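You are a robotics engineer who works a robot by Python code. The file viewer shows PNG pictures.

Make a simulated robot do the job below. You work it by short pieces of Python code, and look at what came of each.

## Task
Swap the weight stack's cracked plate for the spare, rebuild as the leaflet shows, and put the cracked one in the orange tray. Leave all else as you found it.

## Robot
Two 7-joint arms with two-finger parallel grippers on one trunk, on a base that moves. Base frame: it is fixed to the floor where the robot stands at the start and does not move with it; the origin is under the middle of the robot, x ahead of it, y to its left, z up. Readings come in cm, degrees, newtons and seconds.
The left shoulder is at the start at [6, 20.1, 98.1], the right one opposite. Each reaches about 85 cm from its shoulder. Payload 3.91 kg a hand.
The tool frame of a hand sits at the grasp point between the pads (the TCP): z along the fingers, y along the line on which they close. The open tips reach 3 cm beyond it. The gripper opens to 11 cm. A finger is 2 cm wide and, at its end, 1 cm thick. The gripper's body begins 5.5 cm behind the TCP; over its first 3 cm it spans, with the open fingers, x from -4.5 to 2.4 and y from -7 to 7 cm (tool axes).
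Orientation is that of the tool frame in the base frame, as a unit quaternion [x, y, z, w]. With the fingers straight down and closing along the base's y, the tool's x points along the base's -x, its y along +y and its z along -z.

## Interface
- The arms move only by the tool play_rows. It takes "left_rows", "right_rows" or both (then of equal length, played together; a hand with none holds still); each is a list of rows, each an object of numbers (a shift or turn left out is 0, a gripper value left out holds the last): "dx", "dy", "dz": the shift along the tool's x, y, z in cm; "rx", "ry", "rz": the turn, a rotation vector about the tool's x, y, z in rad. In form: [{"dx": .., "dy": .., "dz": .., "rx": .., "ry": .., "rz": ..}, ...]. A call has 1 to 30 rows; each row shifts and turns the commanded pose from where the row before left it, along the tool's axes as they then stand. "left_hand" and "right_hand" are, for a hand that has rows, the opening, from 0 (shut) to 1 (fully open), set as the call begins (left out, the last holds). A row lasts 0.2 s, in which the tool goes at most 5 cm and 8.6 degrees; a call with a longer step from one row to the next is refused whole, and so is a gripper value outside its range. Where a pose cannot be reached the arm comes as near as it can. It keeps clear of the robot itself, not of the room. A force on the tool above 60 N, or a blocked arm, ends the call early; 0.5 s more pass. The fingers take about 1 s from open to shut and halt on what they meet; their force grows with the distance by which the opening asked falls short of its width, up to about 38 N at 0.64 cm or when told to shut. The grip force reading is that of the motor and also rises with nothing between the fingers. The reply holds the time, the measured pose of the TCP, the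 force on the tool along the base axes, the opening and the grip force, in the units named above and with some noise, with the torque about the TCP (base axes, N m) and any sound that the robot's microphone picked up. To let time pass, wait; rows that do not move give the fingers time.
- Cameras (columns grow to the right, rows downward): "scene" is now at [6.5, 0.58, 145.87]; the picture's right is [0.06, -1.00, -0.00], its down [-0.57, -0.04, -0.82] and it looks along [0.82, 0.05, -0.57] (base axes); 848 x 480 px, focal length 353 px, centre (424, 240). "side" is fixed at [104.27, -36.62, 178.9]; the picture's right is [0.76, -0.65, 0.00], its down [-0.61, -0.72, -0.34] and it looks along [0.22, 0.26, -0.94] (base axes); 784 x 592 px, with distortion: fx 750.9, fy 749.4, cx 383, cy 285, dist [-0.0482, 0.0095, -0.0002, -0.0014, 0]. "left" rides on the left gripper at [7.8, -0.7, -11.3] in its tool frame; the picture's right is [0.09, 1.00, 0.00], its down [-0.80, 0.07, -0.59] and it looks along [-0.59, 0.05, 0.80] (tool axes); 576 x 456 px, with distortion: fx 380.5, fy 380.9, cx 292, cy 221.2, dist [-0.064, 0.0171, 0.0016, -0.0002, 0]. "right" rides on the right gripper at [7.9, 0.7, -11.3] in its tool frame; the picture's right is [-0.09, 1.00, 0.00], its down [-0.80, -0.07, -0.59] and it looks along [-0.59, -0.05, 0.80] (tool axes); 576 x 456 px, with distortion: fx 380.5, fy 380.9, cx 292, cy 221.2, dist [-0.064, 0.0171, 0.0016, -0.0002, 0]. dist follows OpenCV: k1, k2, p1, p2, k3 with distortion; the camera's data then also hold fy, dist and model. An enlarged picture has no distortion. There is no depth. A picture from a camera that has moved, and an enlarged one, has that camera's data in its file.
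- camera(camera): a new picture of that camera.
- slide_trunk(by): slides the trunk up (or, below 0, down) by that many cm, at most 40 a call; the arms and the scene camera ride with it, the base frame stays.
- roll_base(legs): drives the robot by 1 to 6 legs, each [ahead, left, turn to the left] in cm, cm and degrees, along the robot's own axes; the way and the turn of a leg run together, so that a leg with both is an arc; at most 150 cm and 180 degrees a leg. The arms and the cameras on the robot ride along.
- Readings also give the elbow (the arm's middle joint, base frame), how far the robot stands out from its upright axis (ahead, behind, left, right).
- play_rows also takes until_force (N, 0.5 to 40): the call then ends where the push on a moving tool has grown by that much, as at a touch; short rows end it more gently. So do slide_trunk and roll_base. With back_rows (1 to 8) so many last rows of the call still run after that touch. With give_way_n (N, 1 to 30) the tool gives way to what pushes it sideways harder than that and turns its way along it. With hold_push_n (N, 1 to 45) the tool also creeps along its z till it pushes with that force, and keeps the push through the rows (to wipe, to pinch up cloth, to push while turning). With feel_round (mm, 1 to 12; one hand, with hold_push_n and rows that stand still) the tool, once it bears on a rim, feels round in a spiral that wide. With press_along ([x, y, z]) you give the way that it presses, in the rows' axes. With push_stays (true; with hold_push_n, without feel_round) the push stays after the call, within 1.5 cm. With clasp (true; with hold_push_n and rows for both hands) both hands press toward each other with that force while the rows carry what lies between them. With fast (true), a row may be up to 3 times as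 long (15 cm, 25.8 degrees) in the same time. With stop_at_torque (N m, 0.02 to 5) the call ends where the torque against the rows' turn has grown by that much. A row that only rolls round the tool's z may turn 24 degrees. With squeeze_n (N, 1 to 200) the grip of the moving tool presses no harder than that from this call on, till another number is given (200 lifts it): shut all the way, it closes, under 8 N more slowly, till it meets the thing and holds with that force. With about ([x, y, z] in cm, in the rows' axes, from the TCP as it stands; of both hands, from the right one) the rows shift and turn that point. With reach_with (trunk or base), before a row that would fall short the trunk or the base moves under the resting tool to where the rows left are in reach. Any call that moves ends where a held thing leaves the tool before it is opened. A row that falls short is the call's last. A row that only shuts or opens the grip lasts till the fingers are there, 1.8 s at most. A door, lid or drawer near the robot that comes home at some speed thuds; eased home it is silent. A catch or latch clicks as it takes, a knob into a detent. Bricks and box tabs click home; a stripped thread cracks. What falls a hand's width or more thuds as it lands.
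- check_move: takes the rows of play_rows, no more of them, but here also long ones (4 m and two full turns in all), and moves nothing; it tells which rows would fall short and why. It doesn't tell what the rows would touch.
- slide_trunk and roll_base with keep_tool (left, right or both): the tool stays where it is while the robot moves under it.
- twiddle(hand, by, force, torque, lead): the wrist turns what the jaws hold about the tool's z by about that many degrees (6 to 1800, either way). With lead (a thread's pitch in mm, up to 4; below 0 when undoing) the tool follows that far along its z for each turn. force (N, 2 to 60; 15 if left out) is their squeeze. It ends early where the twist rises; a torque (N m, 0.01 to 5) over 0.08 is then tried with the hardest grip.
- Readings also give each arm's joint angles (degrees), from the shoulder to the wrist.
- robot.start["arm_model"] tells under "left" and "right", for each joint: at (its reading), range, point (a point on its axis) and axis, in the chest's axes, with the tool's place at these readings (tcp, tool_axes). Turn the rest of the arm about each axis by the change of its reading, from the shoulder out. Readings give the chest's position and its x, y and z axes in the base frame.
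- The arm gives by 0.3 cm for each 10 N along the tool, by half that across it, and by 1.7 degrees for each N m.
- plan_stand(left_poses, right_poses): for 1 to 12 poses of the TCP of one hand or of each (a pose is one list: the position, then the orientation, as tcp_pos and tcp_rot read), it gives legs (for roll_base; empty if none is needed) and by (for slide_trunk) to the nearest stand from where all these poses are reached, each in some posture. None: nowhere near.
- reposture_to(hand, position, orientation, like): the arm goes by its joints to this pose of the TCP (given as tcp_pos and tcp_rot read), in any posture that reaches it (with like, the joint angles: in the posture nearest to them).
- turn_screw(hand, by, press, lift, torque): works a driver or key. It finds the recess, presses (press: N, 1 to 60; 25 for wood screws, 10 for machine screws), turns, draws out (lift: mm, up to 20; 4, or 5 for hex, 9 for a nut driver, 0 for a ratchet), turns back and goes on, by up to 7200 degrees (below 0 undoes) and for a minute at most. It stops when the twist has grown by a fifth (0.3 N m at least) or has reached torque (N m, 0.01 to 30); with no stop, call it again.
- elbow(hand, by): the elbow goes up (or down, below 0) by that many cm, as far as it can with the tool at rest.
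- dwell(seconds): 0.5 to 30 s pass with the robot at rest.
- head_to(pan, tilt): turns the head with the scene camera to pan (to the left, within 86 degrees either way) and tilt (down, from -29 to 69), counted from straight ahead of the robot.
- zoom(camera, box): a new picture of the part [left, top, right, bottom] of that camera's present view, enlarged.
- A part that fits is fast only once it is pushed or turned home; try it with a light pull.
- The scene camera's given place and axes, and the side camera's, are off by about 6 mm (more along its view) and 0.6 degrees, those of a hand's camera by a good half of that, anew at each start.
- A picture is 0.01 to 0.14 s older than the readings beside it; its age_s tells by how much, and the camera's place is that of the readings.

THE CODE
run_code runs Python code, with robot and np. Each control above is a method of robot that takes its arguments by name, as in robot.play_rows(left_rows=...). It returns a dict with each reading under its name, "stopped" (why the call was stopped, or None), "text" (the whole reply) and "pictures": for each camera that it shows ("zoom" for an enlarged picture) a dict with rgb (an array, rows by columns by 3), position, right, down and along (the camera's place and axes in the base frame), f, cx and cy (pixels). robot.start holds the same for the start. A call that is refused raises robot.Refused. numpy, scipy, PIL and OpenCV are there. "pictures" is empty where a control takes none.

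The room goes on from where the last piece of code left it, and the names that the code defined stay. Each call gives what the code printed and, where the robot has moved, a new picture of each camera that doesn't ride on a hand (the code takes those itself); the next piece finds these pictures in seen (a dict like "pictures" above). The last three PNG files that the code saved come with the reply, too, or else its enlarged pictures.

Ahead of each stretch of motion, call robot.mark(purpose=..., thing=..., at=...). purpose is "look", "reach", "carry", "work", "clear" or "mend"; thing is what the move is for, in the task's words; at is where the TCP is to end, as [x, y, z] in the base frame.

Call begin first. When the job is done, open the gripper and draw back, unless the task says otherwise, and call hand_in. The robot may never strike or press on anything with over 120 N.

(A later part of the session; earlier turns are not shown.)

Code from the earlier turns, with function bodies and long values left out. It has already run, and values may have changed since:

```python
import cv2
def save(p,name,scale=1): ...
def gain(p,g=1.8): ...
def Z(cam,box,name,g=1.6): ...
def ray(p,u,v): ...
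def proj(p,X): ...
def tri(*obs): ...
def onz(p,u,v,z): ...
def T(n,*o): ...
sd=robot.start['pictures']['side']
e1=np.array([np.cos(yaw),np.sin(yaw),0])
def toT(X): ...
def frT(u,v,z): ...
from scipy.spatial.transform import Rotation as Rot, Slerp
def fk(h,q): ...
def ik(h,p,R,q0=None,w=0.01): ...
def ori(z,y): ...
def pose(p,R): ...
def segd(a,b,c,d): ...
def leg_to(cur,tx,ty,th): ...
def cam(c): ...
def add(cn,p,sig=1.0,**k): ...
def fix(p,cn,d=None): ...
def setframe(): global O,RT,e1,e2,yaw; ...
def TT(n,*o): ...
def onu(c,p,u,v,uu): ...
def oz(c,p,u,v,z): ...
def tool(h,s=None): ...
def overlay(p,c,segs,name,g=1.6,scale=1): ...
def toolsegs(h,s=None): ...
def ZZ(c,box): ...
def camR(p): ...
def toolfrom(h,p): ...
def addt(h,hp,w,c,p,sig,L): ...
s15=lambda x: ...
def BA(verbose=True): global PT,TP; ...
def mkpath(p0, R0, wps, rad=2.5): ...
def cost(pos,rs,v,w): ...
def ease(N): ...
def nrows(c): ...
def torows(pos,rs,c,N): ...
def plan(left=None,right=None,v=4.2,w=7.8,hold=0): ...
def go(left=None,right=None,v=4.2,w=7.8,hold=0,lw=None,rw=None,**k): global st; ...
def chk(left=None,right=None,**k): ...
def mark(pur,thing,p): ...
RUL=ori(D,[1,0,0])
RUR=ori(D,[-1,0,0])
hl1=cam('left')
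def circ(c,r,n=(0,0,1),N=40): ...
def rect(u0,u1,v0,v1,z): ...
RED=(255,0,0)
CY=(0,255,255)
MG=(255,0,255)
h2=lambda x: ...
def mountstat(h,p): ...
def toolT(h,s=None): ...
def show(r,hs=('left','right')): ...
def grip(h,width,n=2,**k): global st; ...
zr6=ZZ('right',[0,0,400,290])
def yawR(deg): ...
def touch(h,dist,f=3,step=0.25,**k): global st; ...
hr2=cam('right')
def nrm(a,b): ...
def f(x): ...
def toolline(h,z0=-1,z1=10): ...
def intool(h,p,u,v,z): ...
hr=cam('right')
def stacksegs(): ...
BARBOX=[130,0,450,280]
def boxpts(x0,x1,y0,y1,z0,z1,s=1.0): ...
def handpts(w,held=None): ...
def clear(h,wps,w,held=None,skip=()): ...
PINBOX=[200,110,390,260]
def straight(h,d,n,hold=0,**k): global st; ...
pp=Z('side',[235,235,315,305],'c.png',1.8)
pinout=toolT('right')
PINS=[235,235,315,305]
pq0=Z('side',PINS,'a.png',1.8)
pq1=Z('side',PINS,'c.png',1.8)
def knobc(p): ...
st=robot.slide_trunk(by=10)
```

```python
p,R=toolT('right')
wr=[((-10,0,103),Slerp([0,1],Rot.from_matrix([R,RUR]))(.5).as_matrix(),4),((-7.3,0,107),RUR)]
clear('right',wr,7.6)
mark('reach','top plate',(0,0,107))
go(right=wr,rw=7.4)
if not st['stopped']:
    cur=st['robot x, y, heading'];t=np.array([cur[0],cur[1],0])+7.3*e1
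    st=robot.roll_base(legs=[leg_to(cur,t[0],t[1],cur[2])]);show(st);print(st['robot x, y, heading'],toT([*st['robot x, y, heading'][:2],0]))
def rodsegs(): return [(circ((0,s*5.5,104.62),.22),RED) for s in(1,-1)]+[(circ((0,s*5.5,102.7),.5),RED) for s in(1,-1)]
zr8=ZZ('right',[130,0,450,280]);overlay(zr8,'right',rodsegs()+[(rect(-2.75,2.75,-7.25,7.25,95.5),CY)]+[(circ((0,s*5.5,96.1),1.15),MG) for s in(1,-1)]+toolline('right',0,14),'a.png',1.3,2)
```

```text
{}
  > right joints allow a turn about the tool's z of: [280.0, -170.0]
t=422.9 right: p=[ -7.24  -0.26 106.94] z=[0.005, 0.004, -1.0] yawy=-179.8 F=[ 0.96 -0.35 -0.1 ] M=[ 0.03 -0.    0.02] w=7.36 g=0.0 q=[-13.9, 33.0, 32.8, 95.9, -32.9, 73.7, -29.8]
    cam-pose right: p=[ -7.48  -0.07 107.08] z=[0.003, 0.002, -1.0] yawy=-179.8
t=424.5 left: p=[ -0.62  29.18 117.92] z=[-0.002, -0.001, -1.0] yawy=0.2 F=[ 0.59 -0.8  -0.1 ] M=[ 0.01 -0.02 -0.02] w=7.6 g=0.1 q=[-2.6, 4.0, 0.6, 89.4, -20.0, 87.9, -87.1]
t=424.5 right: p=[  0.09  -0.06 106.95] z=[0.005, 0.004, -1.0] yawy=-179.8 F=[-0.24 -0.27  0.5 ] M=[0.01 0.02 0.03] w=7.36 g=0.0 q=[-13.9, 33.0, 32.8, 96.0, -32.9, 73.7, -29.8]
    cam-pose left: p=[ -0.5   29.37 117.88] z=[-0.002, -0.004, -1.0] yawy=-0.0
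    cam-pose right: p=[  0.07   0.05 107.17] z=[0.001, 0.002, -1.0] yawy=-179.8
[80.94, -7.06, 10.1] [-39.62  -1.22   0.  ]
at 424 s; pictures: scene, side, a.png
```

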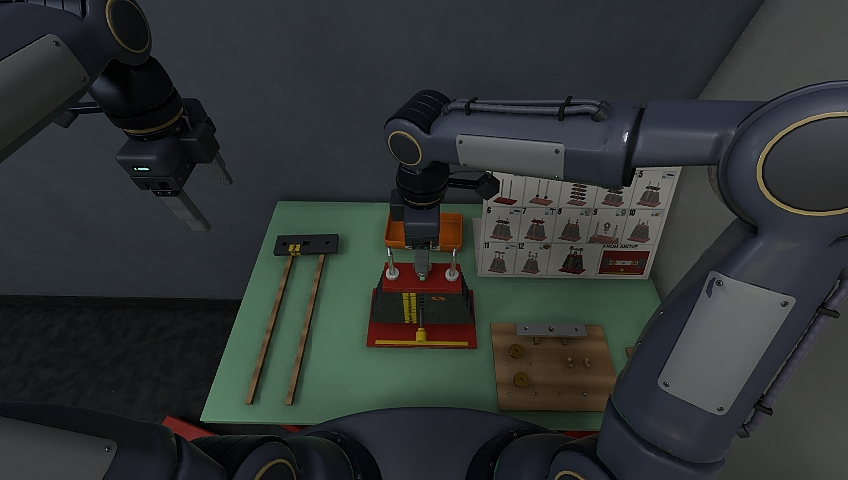

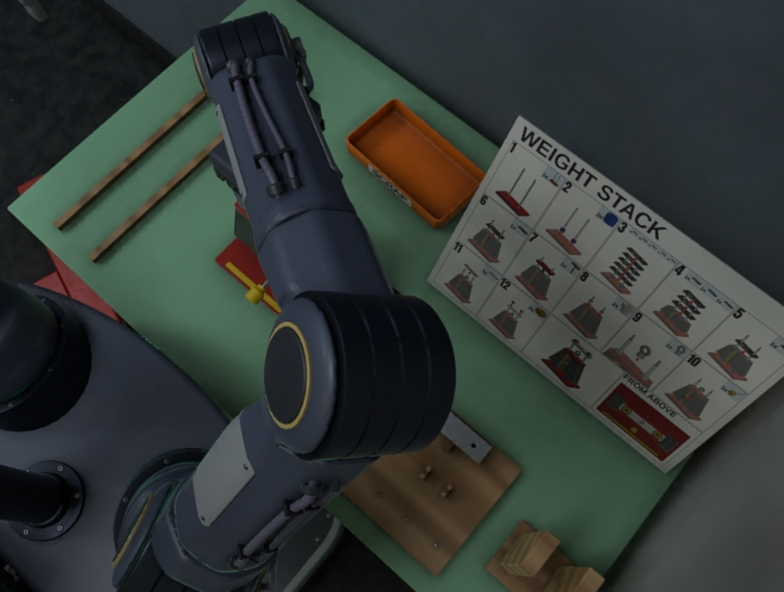

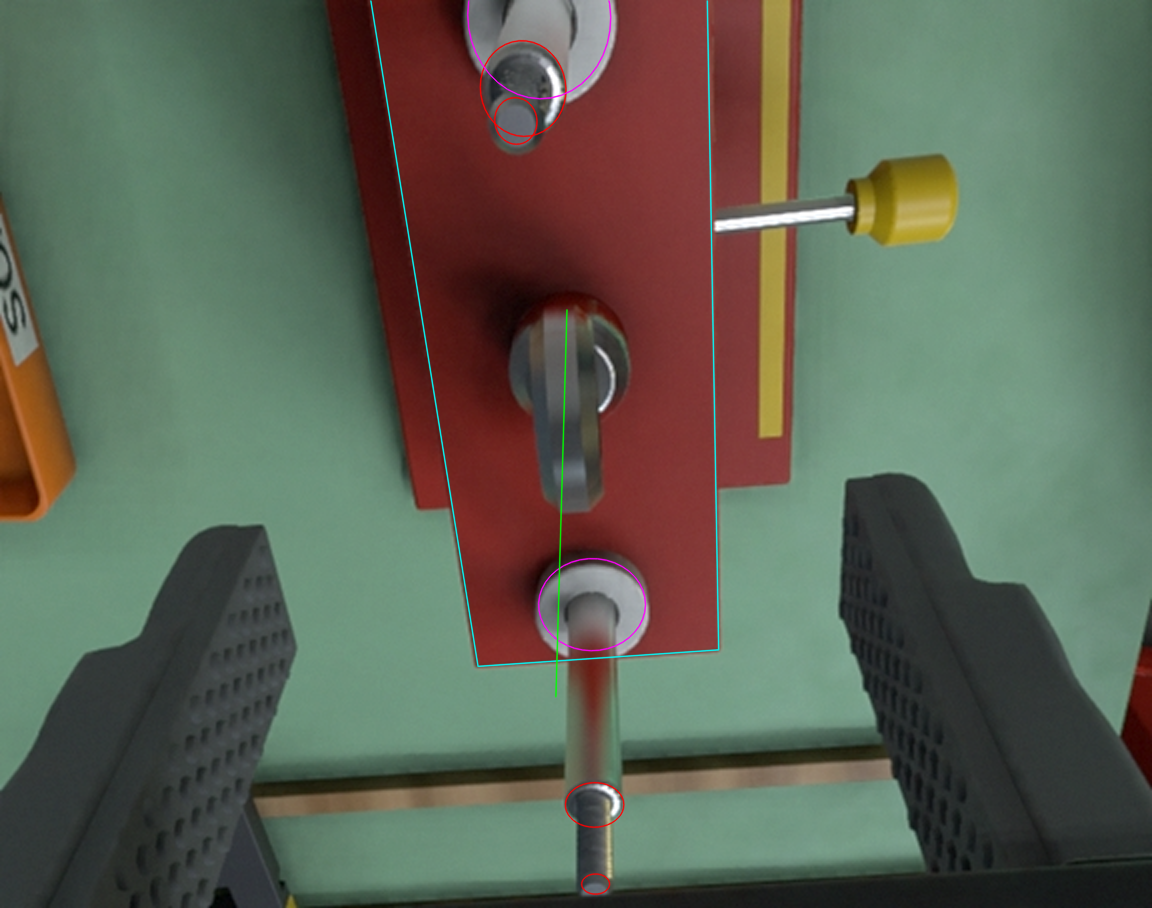

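```python
mark('reach','top plate',(0,-0.1,97))
go(right=[((-0.02,-0.1,97.1),RUR)],v=3)
ps_=Z('scene',[370,215,480,330],'b.png',2.2)
if not st['stopped'] and np.linalg.norm(st['right_contact_force'])<3: grip('right',0,n=3,squeeze_n=200)
ztop0=Z('right',BARBOX,'a.png',1.3);toppose=toolT('right');topread=toolT('right',st)
```

```text
> right joints allow a turn about the tool's z of: [280.0, -170.0]
t=426.2 right: p=[ 0.1  -0.18 97.  ] z=[0.003, 0.003, -1.0] yawy=-179.8 F=[0.34 0.25 0.2 ] M=[0.05 0.01 0.03] w=7.36 g=0.1 q=[-13.2, 41.0, 27.2, 104.3, -40.3, 58.5, -24.7]
    cam-pose right: p=[ 0.01 -0.19 97.11] z=[0.002, 0.002, -1.0] yawy=-179.7
  > right joints allow a turn about the tool's z of: [280.0, -170.0]
t=427.3 right: p=[ 0.11 -0.18 96.99] z=[-0.001, 0.002, -1.0] yawy=-179.8 F=[ 0.54 -3.12  0.9 ] M=[ 0.05 -0.05 -0.01] w=5.57 g=38.0 q=[-13.3, 41.0, 27.2, 104.1, -40.3, 58.6, -24.7]
    cam-pose right: p=[ 0.03 -0.19 97.1 ] z=[0.001, 0.001, -1.0] yawy=-179.7
at 427 s; pictures: scene, side, b.png, a.png
```

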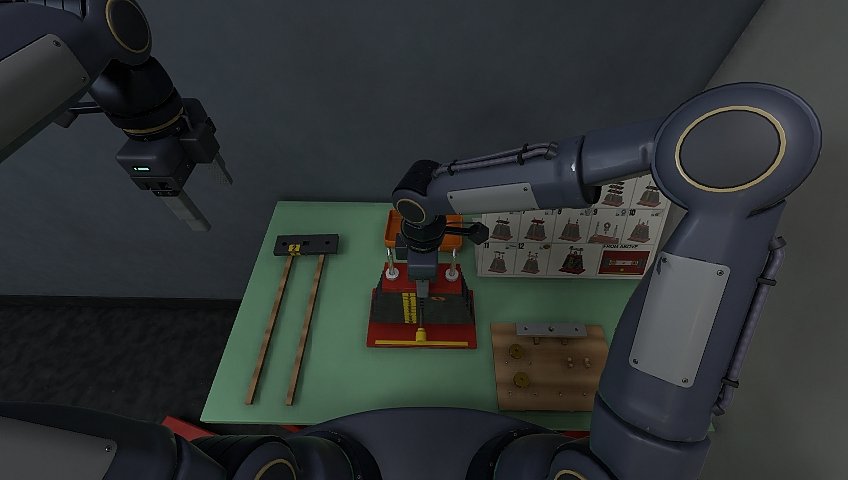

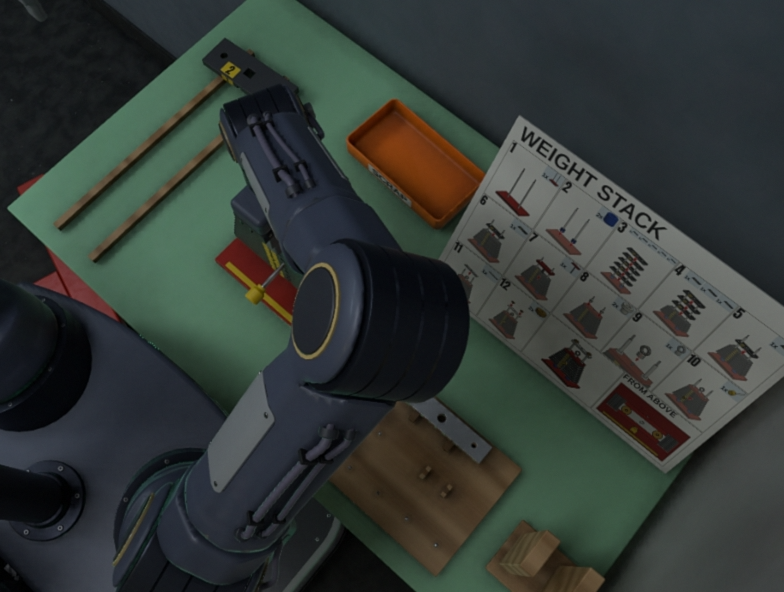

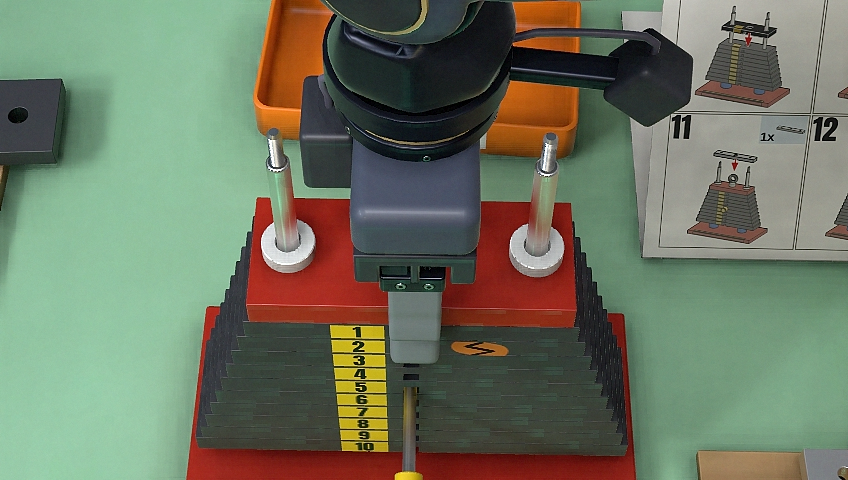

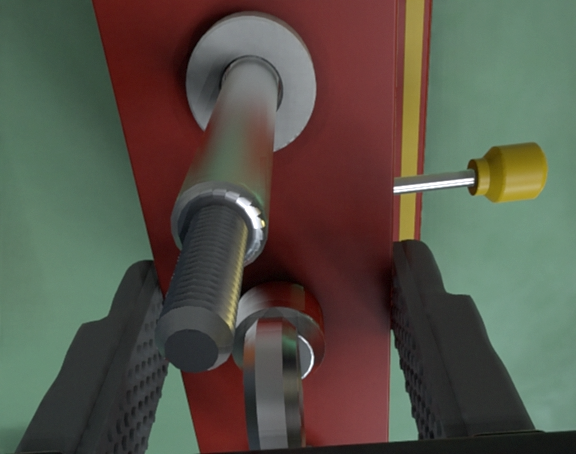

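```python
mark('carry','top plate',(0,-0.1,114))
straight('right',(0,-0.02,3.0),8,hold=2,until_force=25)
ps_=Z('scene',[370,215,480,345],'b.png',2.2)
ztop1=Z('right',BARBOX,'a.png',1.3)
```

```text
> right joints allow a turn about the tool's z of: [280.0, -160.0]
t=429.5 right: p=[ 0.02 -0.27 99.84] z=[-0.003, 0.0, -1.0] yawy=-179.8 F=[-0.53 -0.83 -9.6 ] M=[-0.   -0.01  0.  ] w=5.57 g=37.7 q=[-13.4, 38.2, 28.8, 102.4, -37.5, 62.9, -26.6]
    cam-pose right: p=[ 0.07 -0.11 99.96] z=[-0.002, -0.0, -1.0] yawy=-179.8
at 430 s; pictures: scene, side, b.png, a.png
```

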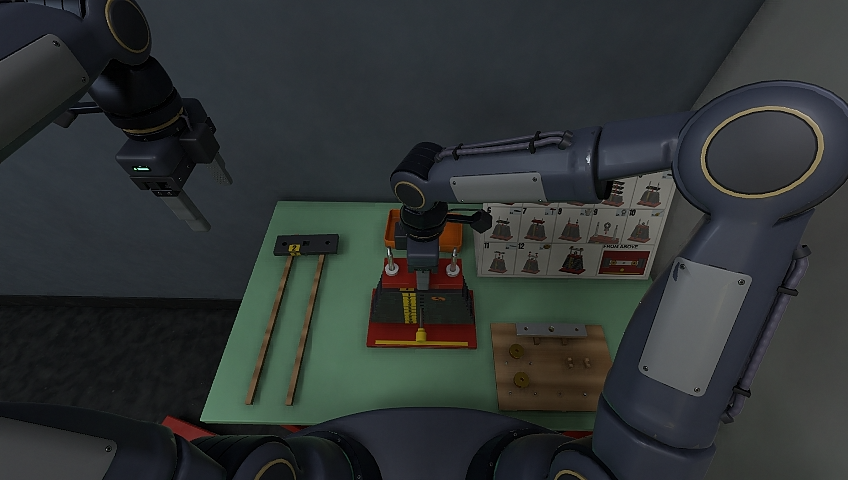

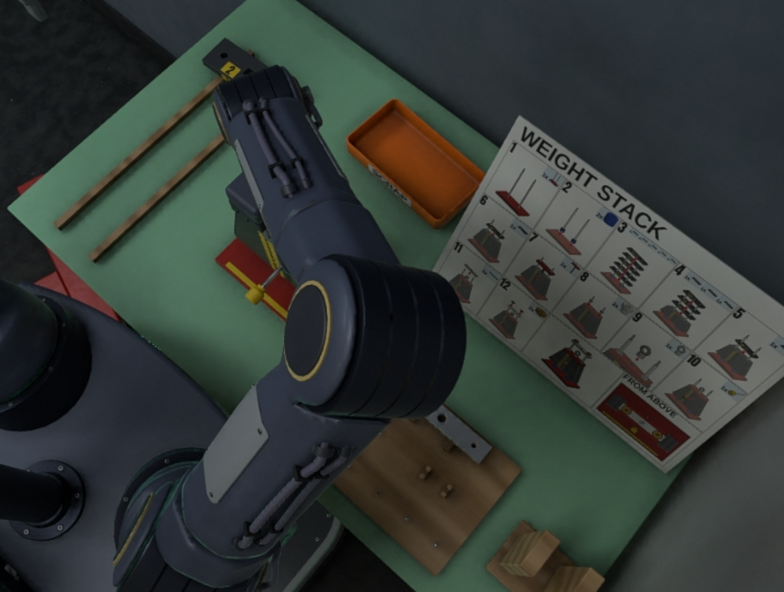

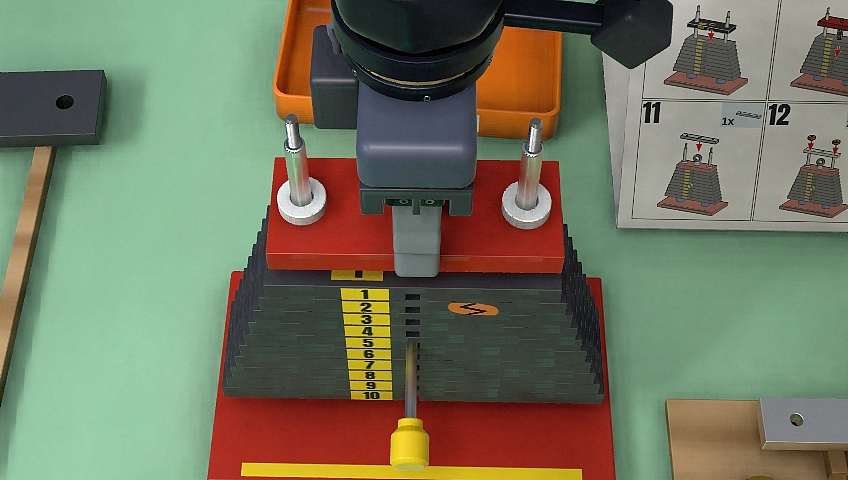

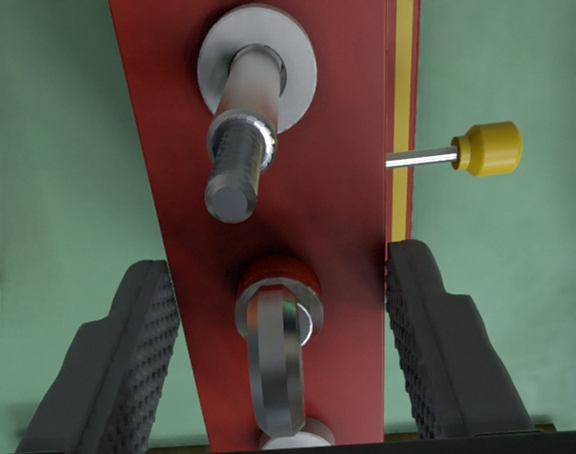

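```python
print('front top edge',onu('scene',ps_,330,254,-2.75),onu('scene',ps_,500,257,-2.75),'bottom',onu('scene',ps_,330,270,-2.75),'plate1 top',onu('scene',ps_,365,288,-2.75))
print('finger tip',onu('scene',ps_,417,276,-3.8))
def inhand(h,p,u,v,zt):
    t,R=toolfrom(h,p);o,d=ray(fix(p,h),u,v);o=R.T@(o-t);d=R.T@d;return o+d*(zt-o[2])/d[2]
for zt in (0.8,1.0,1.5,2.0,2.2):
    print(zt,inhand('right',ztop0,186,83,zt),inhand('right',ztop0,316,83,zt),'|',inhand('right',ztop1,197,70,zt),inhand('right',ztop1,317,68,zt))
pz=Z('scene',[395,255,455,300],'b.png',2.4)
zt2=Z('right',BARBOX,'a.png',1.3)
```

```text
front top edge [-2.75  3.97 97.06] [-2.75 -4.23 97.05] bottom [-2.75  4.05 95.46] plate1 top [-2.75  2.38 93.64]
finger tip [-3.8  -0.25 96.94]
0.8 [ 5.57 -1.16  0.8 ] [5.37 1.24 0.8 ] | [ 5.77 -0.92  0.8 ] [5.62 1.27 0.8 ]
1.0 [ 5.53 -1.2   1.  ] [5.32 1.24 1.  ] | [ 5.74 -0.95  1.  ] [5.58 1.28 1.  ]
1.5 [ 5.44 -1.29  1.5 ] [5.22 1.26 1.5 ] | [ 5.65 -1.03  1.5 ] [5.49 1.29 1.5 ]
2.0 [ 5.34 -1.38  2.  ] [5.12 1.27 2.  ] | [ 5.56 -1.11  2.  ] [5.39 1.3  2.  ]
2.2 [ 5.31 -1.41  2.2 ] [5.07 1.27 2.2 ] | [ 5.53 -1.14  2.2 ] [5.36 1.31 2.2 ]
at 430 s; pictures: b.png, a.png
```

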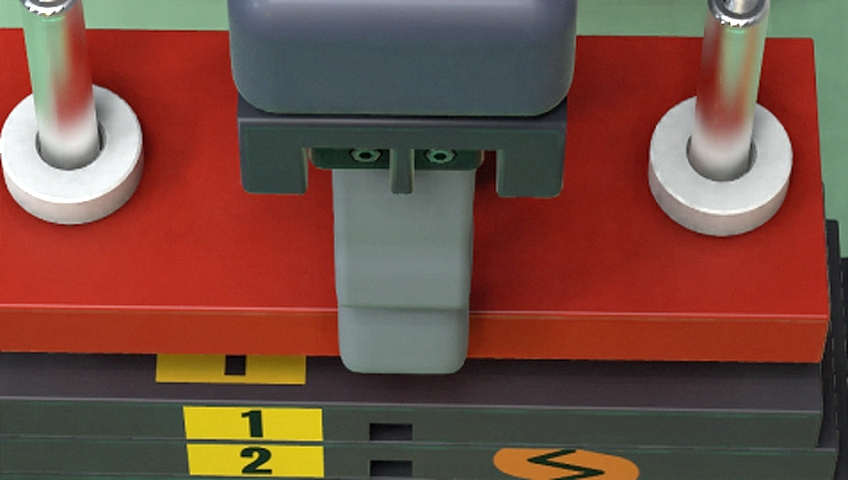

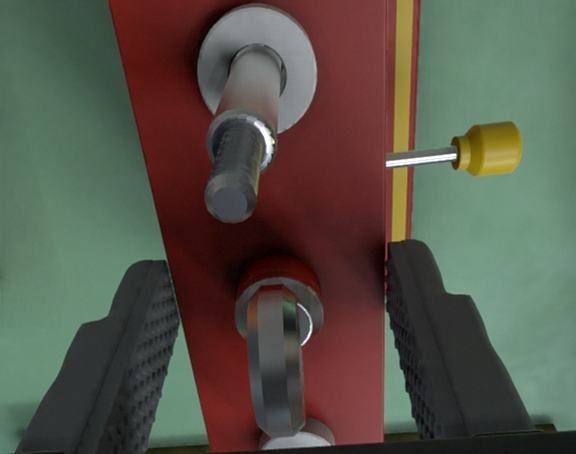

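```python
mark('mend','top plate',(0,-0.1,97))
straight('right',(0,0.04,-2.9),10,hold=2,until_force=38)
print(st['text'])
pz=Z('scene',[395,255,455,300],'b.png',2.4)
zt2=Z('right',BARBOX,'a.png',1.3)
```

```text
> right joints allow a turn about the tool's z of: [280.0, -170.0]
t=432.1 right: p=[ 0.07 -0.12 98.19] z=[0.002, 0.001, -1.0] yawy=-179.8 F=[-2.2 -2.5 20. ] M=[-0.11  0.14  0.  ] w=5.57 g=38.0 q=[-13.6, 40.1, 27.6, 103.1, -39.1, 60.3, -25.7]
    cam-pose right: p=[ 0.01 -0.13 98.2 ] z=[0.001, -0.001, -1.0] yawy=-179.7
time: 432.1
left_tcp_pos: [114.96, 28.77, 117.88]
left_tcp_rot: [0.651, 0.759, -0.001, -0.001]
left_contact_force: [-0.4, -0.5, -0.1]
left_mean force: [-0.65, -0.17, 0.25]
left_wrist_torque: [0.01, -0.05, -0.02]
left_width: 7.6
left_gripper_force: 0.1
left_joint angles: [-2.6, 4.2, 0.6, 89.4, -20.0, 87.8, -87.1]
left_elbow: [83.87, 25.44, 139.74]
right_tcp_pos: [120.02, -0.07, 98.19]
right_tcp_rot: [0.759, -0.651, 0.0, -0.001]
right_contact_force: [-1.8, -2.8, 20.0]
right_mean force: [-1.89, -3.1, 20.09]
right_wrist_torque: [-0.13, 0.12, 0.0]
right_width: 5.57
right_gripper_force: 38.0
right_joint angles: [-13.6, 40.1, 27.6, 103.1, -39.1, 60.3, -25.7]
right_elbow: [112.24, -26.24, 134.16]
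right joints allow a turn about the tool's z of: [280.0, -170.0]
trunk travel left (down, up): [-52.5, 6.5]
robot x, y, heading: [80.92, -7.07, 10.1]
stands out: [45.3, 28.7, 39.6, 31.0]
chest position: [81.23, -7.09, 107.92]
chest axes: [[0.9847, 0.1742, -0.0005], [-0.1742, 0.9847, -0.0003], [0.0005, 0.0004, 1.0]]
head pan, tilt: [-0.1, 53.9]
at 432 s; pictures: scene, side, b.png, a.png
```

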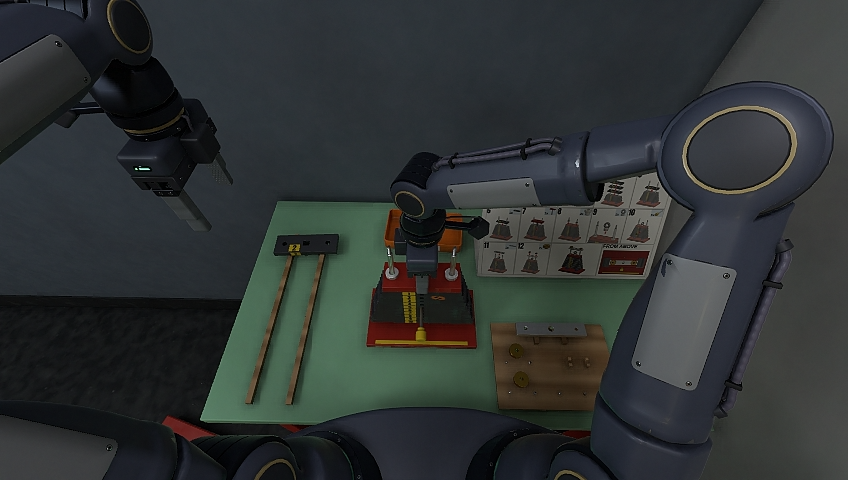

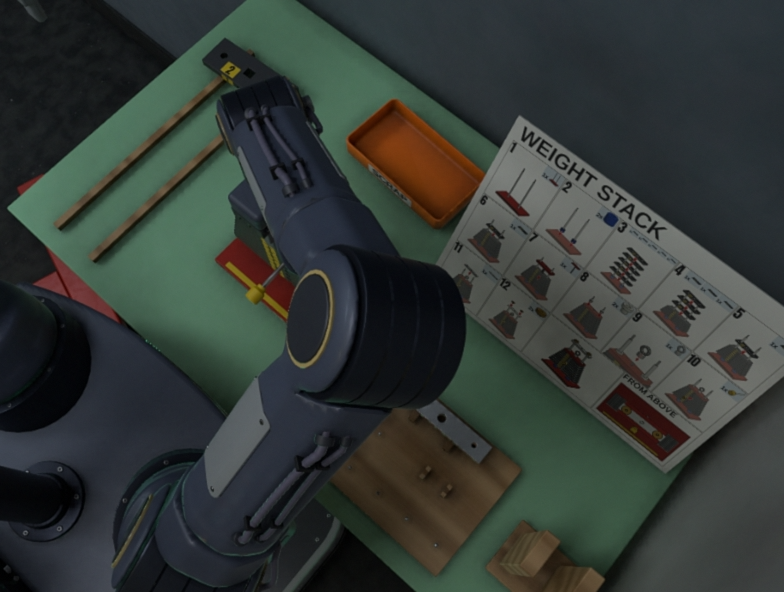

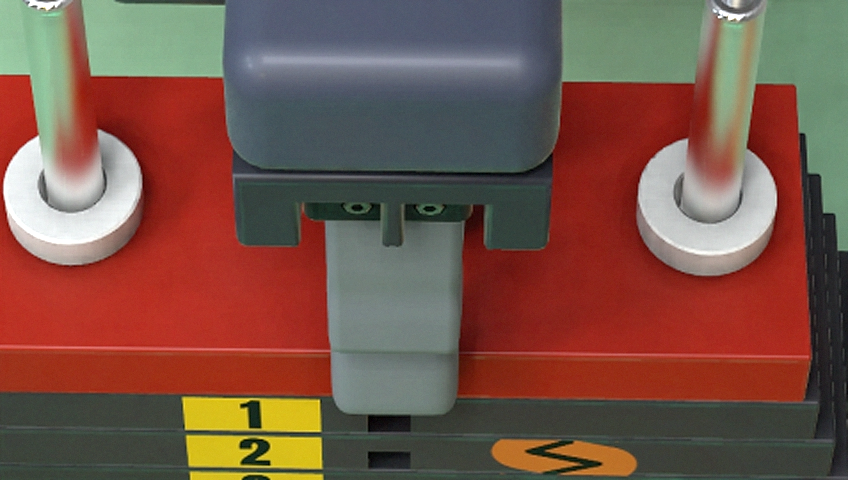

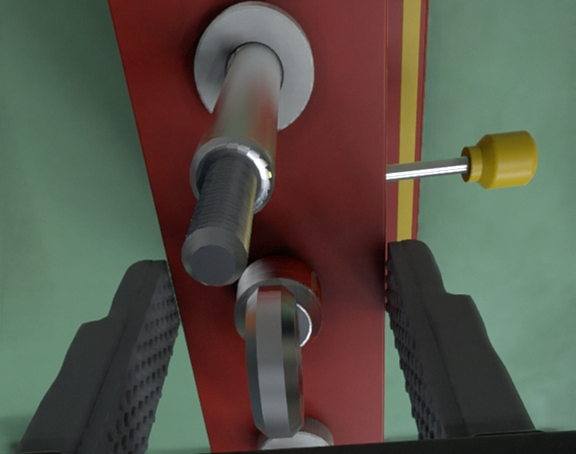

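```python
pq2=Z('side',PINS,'c.png',1.8);print(knobc(pq1),knobc(pq2))
mark('mend','top plate',(0,-0.15,97))
straight('right',(0,0,0.7),2)
grip('right',6.5,n=1)
go(right=[((-0.0,-0.15,97.0),RUR)],v=1.5)
grip('right',0,n=4)
ztop0=Z('right',BARBOX,'a.png',1.3);toppose=toolT('right');topread=toolT('right',st)
```

```text
(np.float64(251.8078712679333), np.float64(454.4928266770066), 5158) (np.float64(258.36498948390226), np.float64(455.9076201261932), 6181)
  > right joints allow a turn about the tool's z of: [280.0, -170.0]
t=432.7 right: p=[ 0.1  -0.13 98.19] z=[-0.001, 0.002, -1.0] yawy=-179.8 F=[-2.46  2.49  1.2 ] M=[-0.02  0.01  0.  ] w=5.57 g=38.1 q=[-13.5, 40.0, 27.6, 103.1, -38.9, 60.4, -25.8]
    cam-pose right: p=[ 0.05 -0.13 98.2 ] z=[-0.001, -0.0, -1.0] yawy=-179.7
  > right joints allow a turn about the tool's z of: [280.0, -160.0]
t=433.9 right: p=[ 0.12 -0.08 98.19] z=[-0.001, 0.002, -1.0] yawy=-179.8 F=[-0.24 -0.27  1.2 ] M=[ 0.    0.01 -0.01] w=6.51 g=0.1 q=[-13.7, 40.0, 27.5, 103.1, -38.9, 60.4, -25.7]
    cam-pose right: p=[ 0.18 -0.08 98.34] z=[-0.001, 0.0, -1.0] yawy=-179.8
  > right joints allow a turn about the tool's z of: [280.0, -170.0]
t=434.7 right: p=[-0.21 -0.34 96.4 ] z=[0.006, -0.0, -1.0] yawy=179.8 F=[-0.03 -0.2   0.2 ] M=[-0.03 -0.06 -0.03] w=6.51 g=0.0 q=[-13.8, 41.1, 26.2, 105.1, -40.5, 57.4, -23.8]
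    cam-pose right: p=[-0.25 -0.31 96.5 ] z=[0.004, -0.001, -1.0] yawy=179.7
  > right joints allow a turn about the tool's z of: [280.0, -170.0]
t=436.0 right: p=[-0.01 -0.17 96.39] z=[0.007, -0.002, -1.0] yawy=179.6 F=[ 2.81  1.2  -0.8 ] M=[ 0.01 -0.05 -0.04] w=5.59 g=37.9 q=[-13.9, 41.2, 26.1, 104.9, -40.6, 57.3, -23.7]
    cam-pose right: p=[-0.11 -0.1  96.5 ] z=[0.005, -0.002, -1.0] yawy=179.7
at 436 s; pictures: scene, side, c.png, a.png
```

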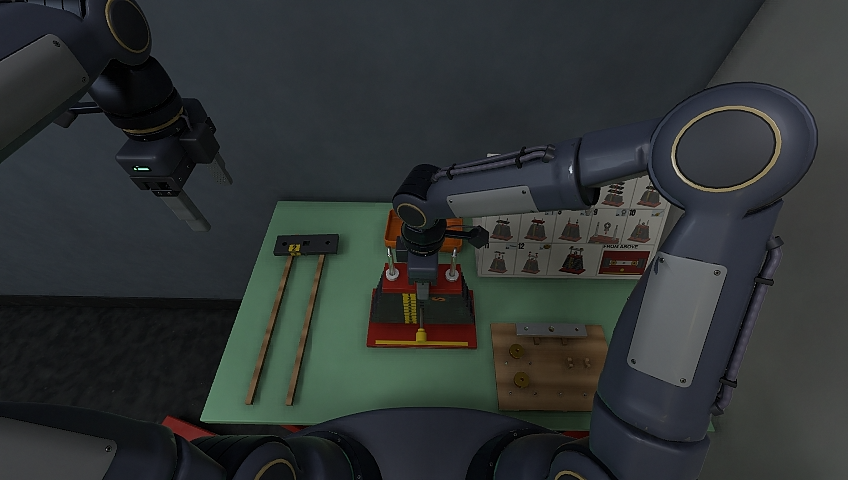

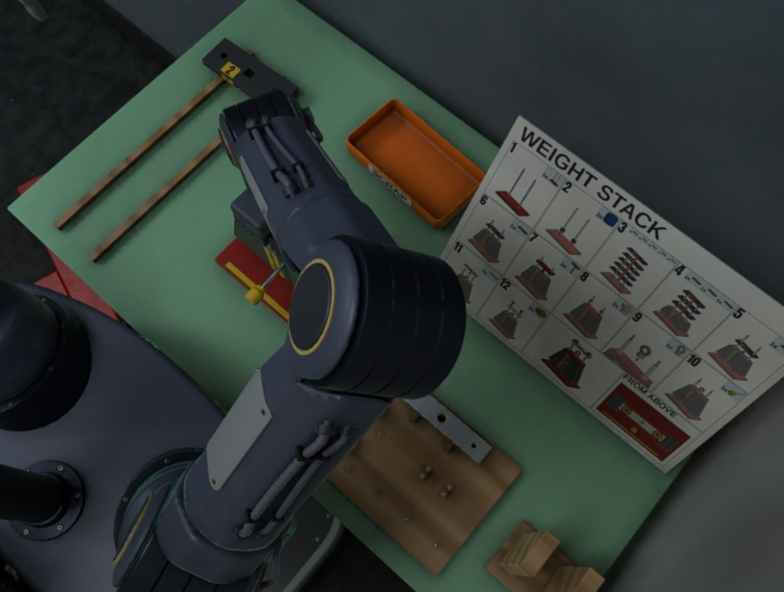

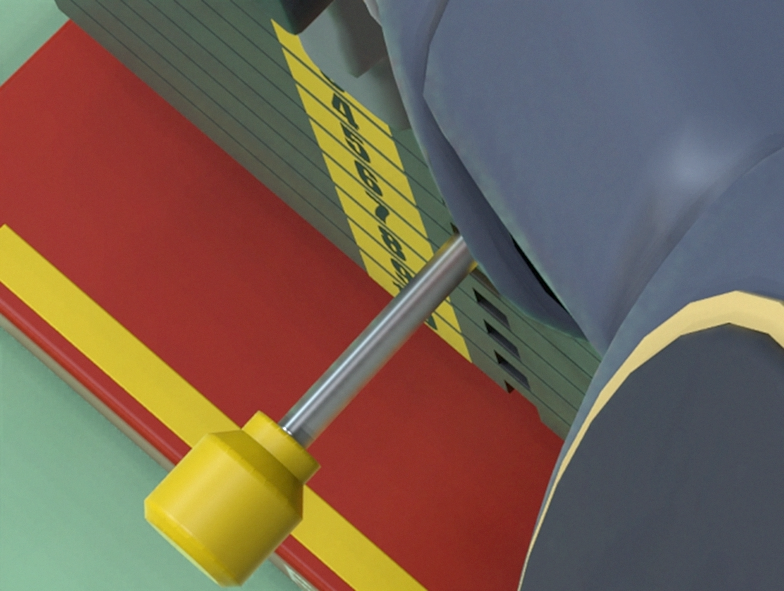

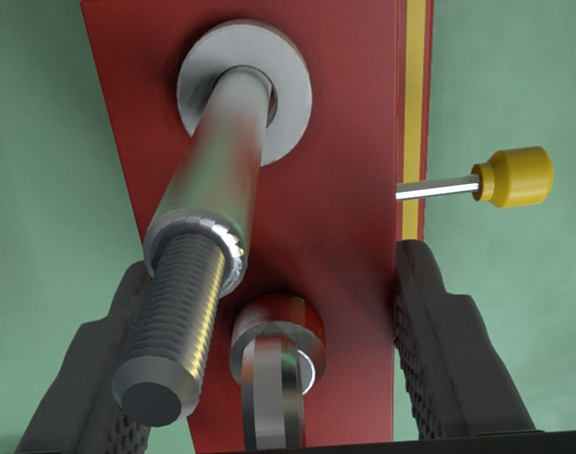

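```python
mark('mend','top plate',(0,-0.15,97))
grip('right',6.3,n=1)
straight('right',(0.2,0.12,0.5),2,hold=1)
grip('right',0,n=4)
ztop0=Z('right',BARBOX,'a.png',1.3);toppose=toolT('right');topread=toolT('right',st)
pz=Z('scene',[395,255,455,300],'b.png',2.4)
print('finger tip',onu('scene',pz,393,425,-3.8))
```

```text
> right joints allow a turn about the tool's z of: [280.0, -170.0]
t=436.8 right: p=[-0.16 -0.4  96.46] z=[0.007, -0.002, -1.0] yawy=179.6 F=[0.32 0.76 0.4 ] M=[-0.03  0.02  0.02] w=6.31 g=0.1 q=[-13.9, 41.1, 26.1, 105.1, -40.5, 57.4, -23.7]
    cam-pose right: p=[-0.26 -0.14 96.47] z=[0.005, -0.002, -1.0] yawy=179.7
  > right joints allow a turn about the tool's z of: [280.0, -170.0]
t=437.7 right: p=[ 0.08 -0.09 96.88] z=[0.004, -0.002, -1.0] yawy=179.6 F=[ 0.76 -0.32  0.6 ] M=[-0.02 -0.01  0.06] w=6.31 g=0.0 q=[-14.1, 41.1, 26.4, 104.1, -40.1, 58.3, -24.1]
    cam-pose right: p=[-0.03  0.01 96.98] z=[0.004, -0.001, -1.0] yawy=179.7
  > right joints allow a turn about the tool's z of: [280.0, -170.0]
t=439.1 right: p=[ 0.1  -0.06 96.9 ] z=[0.001, -0.004, -1.0] yawy=179.6 F=[0.11 1.4  1.9 ] M=[-0.01 -0.04  0.02] w=5.55 g=37.9 q=[-14.0, 41.0, 26.4, 104.0, -40.0, 58.5, -24.3]
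    cam-pose right: p=[-0.02  0.01 97.06] z=[0.002, -0.004, -1.0] yawy=179.7
finger tip [-3.8  -0.05 94.95]
at 439 s; pictures: scene, side, a.png, b.png
```

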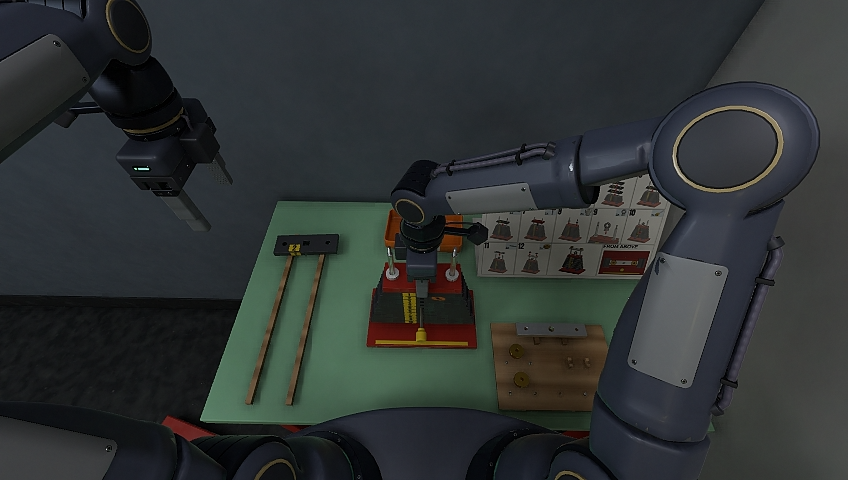

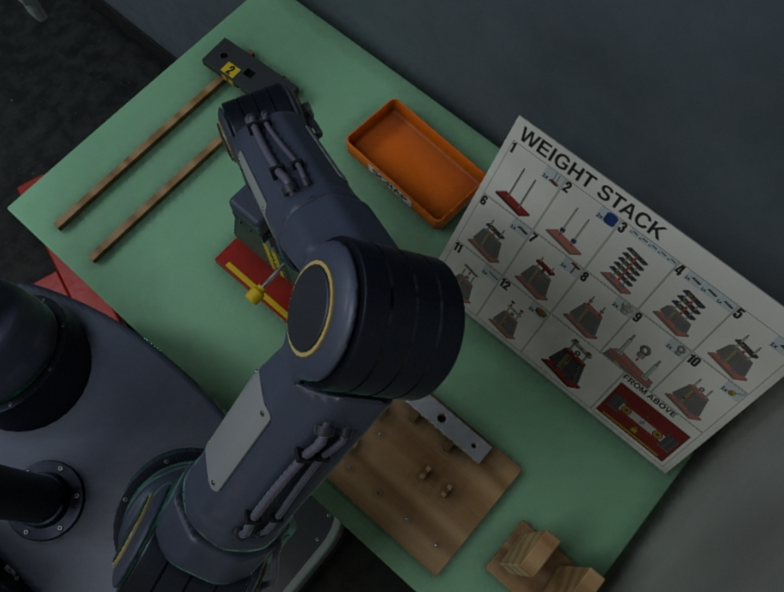

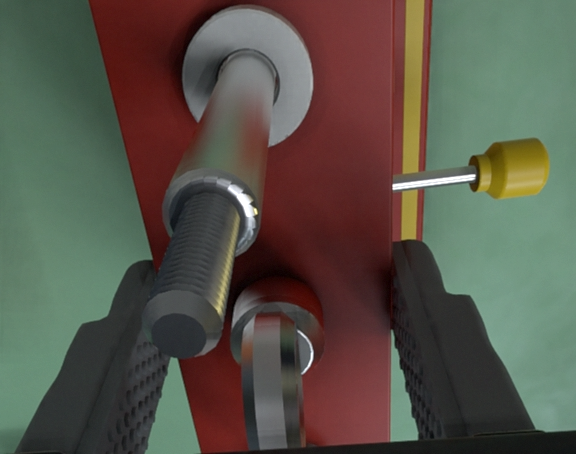

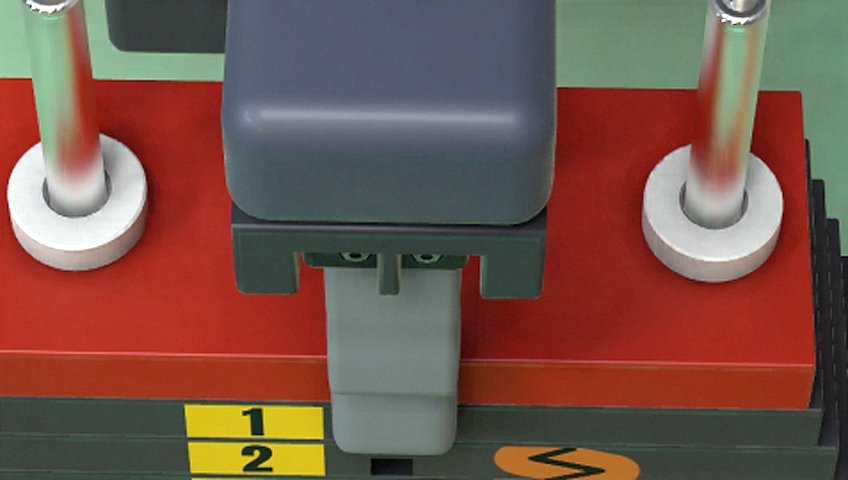

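```python
mark('carry','top plate',(0,-0.1,114))
straight('right',(0,0.0,2.0),12,hold=2,until_force=16,right_hand=0)
ztop1=Z('right',BARBOX,'a.png',1.3)
pz=Z('scene',[395,255,455,300],'b.png',2.4)
```

```text
> right joints allow a turn about the tool's z of: [280.0, -170.0]
t=442.1 right: p=[ 0.06 -0.18 98.87] z=[0.001, -0.004, -1.0] yawy=179.6 F=[  0.08  -0.11 -10.4 ] M=[-0.   -0.03 -0.01] w=5.55 g=38.1 q=[-14.2, 39.1, 27.5, 102.9, -38.1, 61.3, -25.5]
    cam-pose right: p=[-0.05 -0.1  98.93] z=[0.001, -0.002, -1.0] yawy=179.7
at 442 s; pictures: scene, side, a.png, b.png
```

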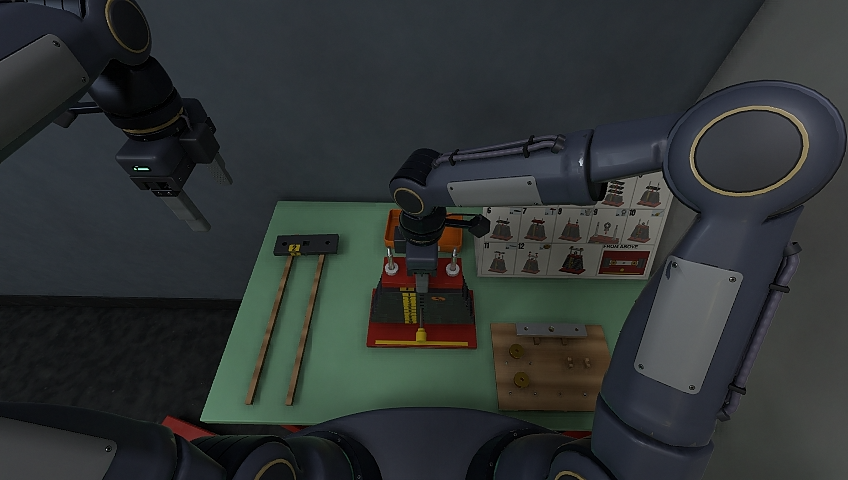

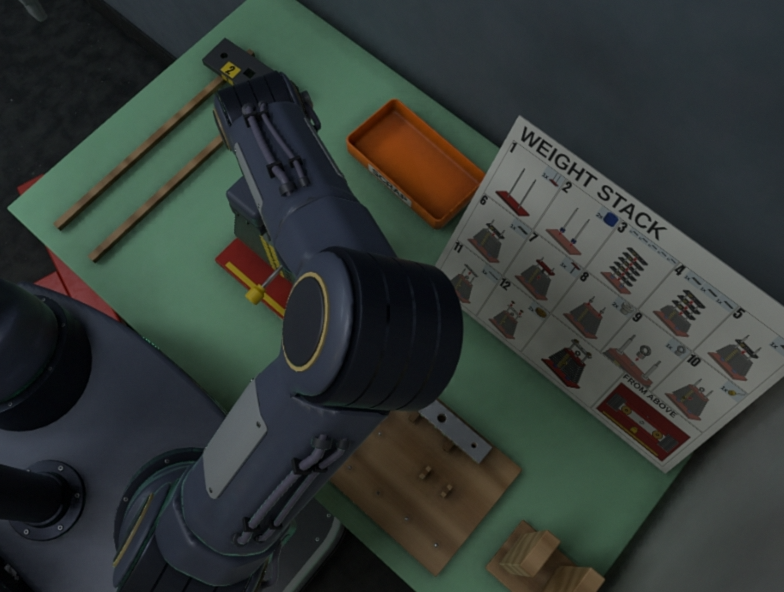

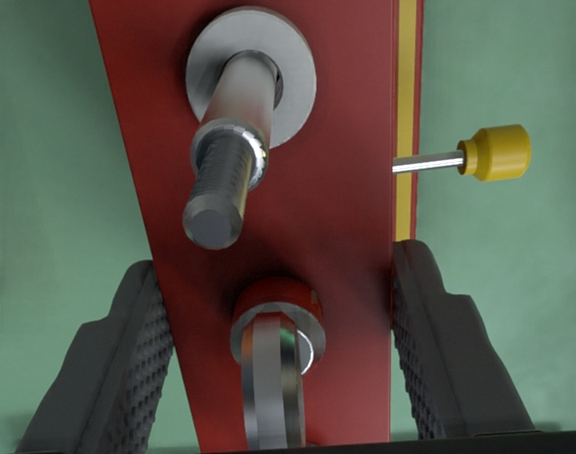

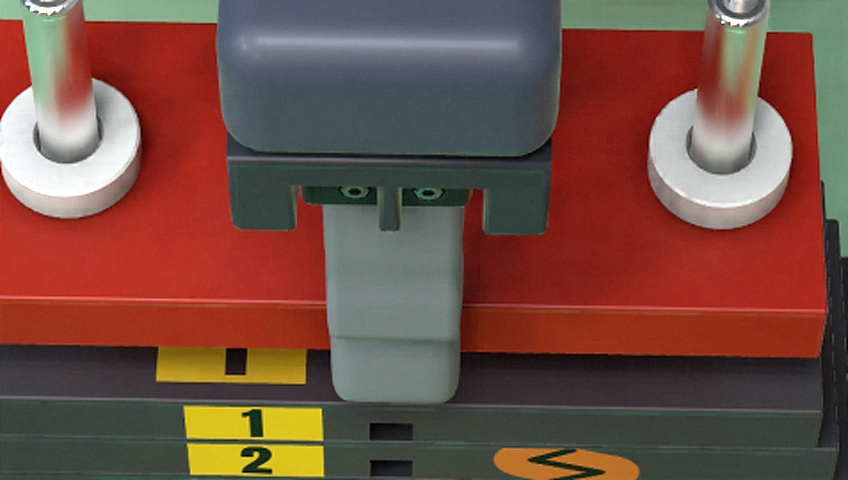

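```python
mark('carry','top plate',(0,-0.1,113.5))
straight('right',(0.02,0.04,14.5),28,until_force=8,right_hand=0)
ztop2=Z('right',BARBOX,'a.png',1.3)
pz=Z('scene',[365,190,485,310],'b.png',2.4)
hl2=cam('left');save(gain(hl2,1.2),'c.png',1.5)
```

```text
> right joints allow a turn about the tool's z of: [220.0, -160.0]
t=448.6 right: p=[  0.09  -0.29 113.32] z=[0.001, -0.004, -1.0] yawy=179.6 F=[  0.41   0.04 -11.2 ] M=[ 0.05 -0.03 -0.04] w=5.55 g=37.7 q=[-17.2, 29.3, 32.4, 88.2, -28.8, 83.7, -32.5]
    cam-pose right: p=[ -0.01  -0.   113.39] z=[-0.0, -0.004, -1.0] yawy=179.7
at 449 s; pictures: scene, side, a.png, b.png, c.png
```

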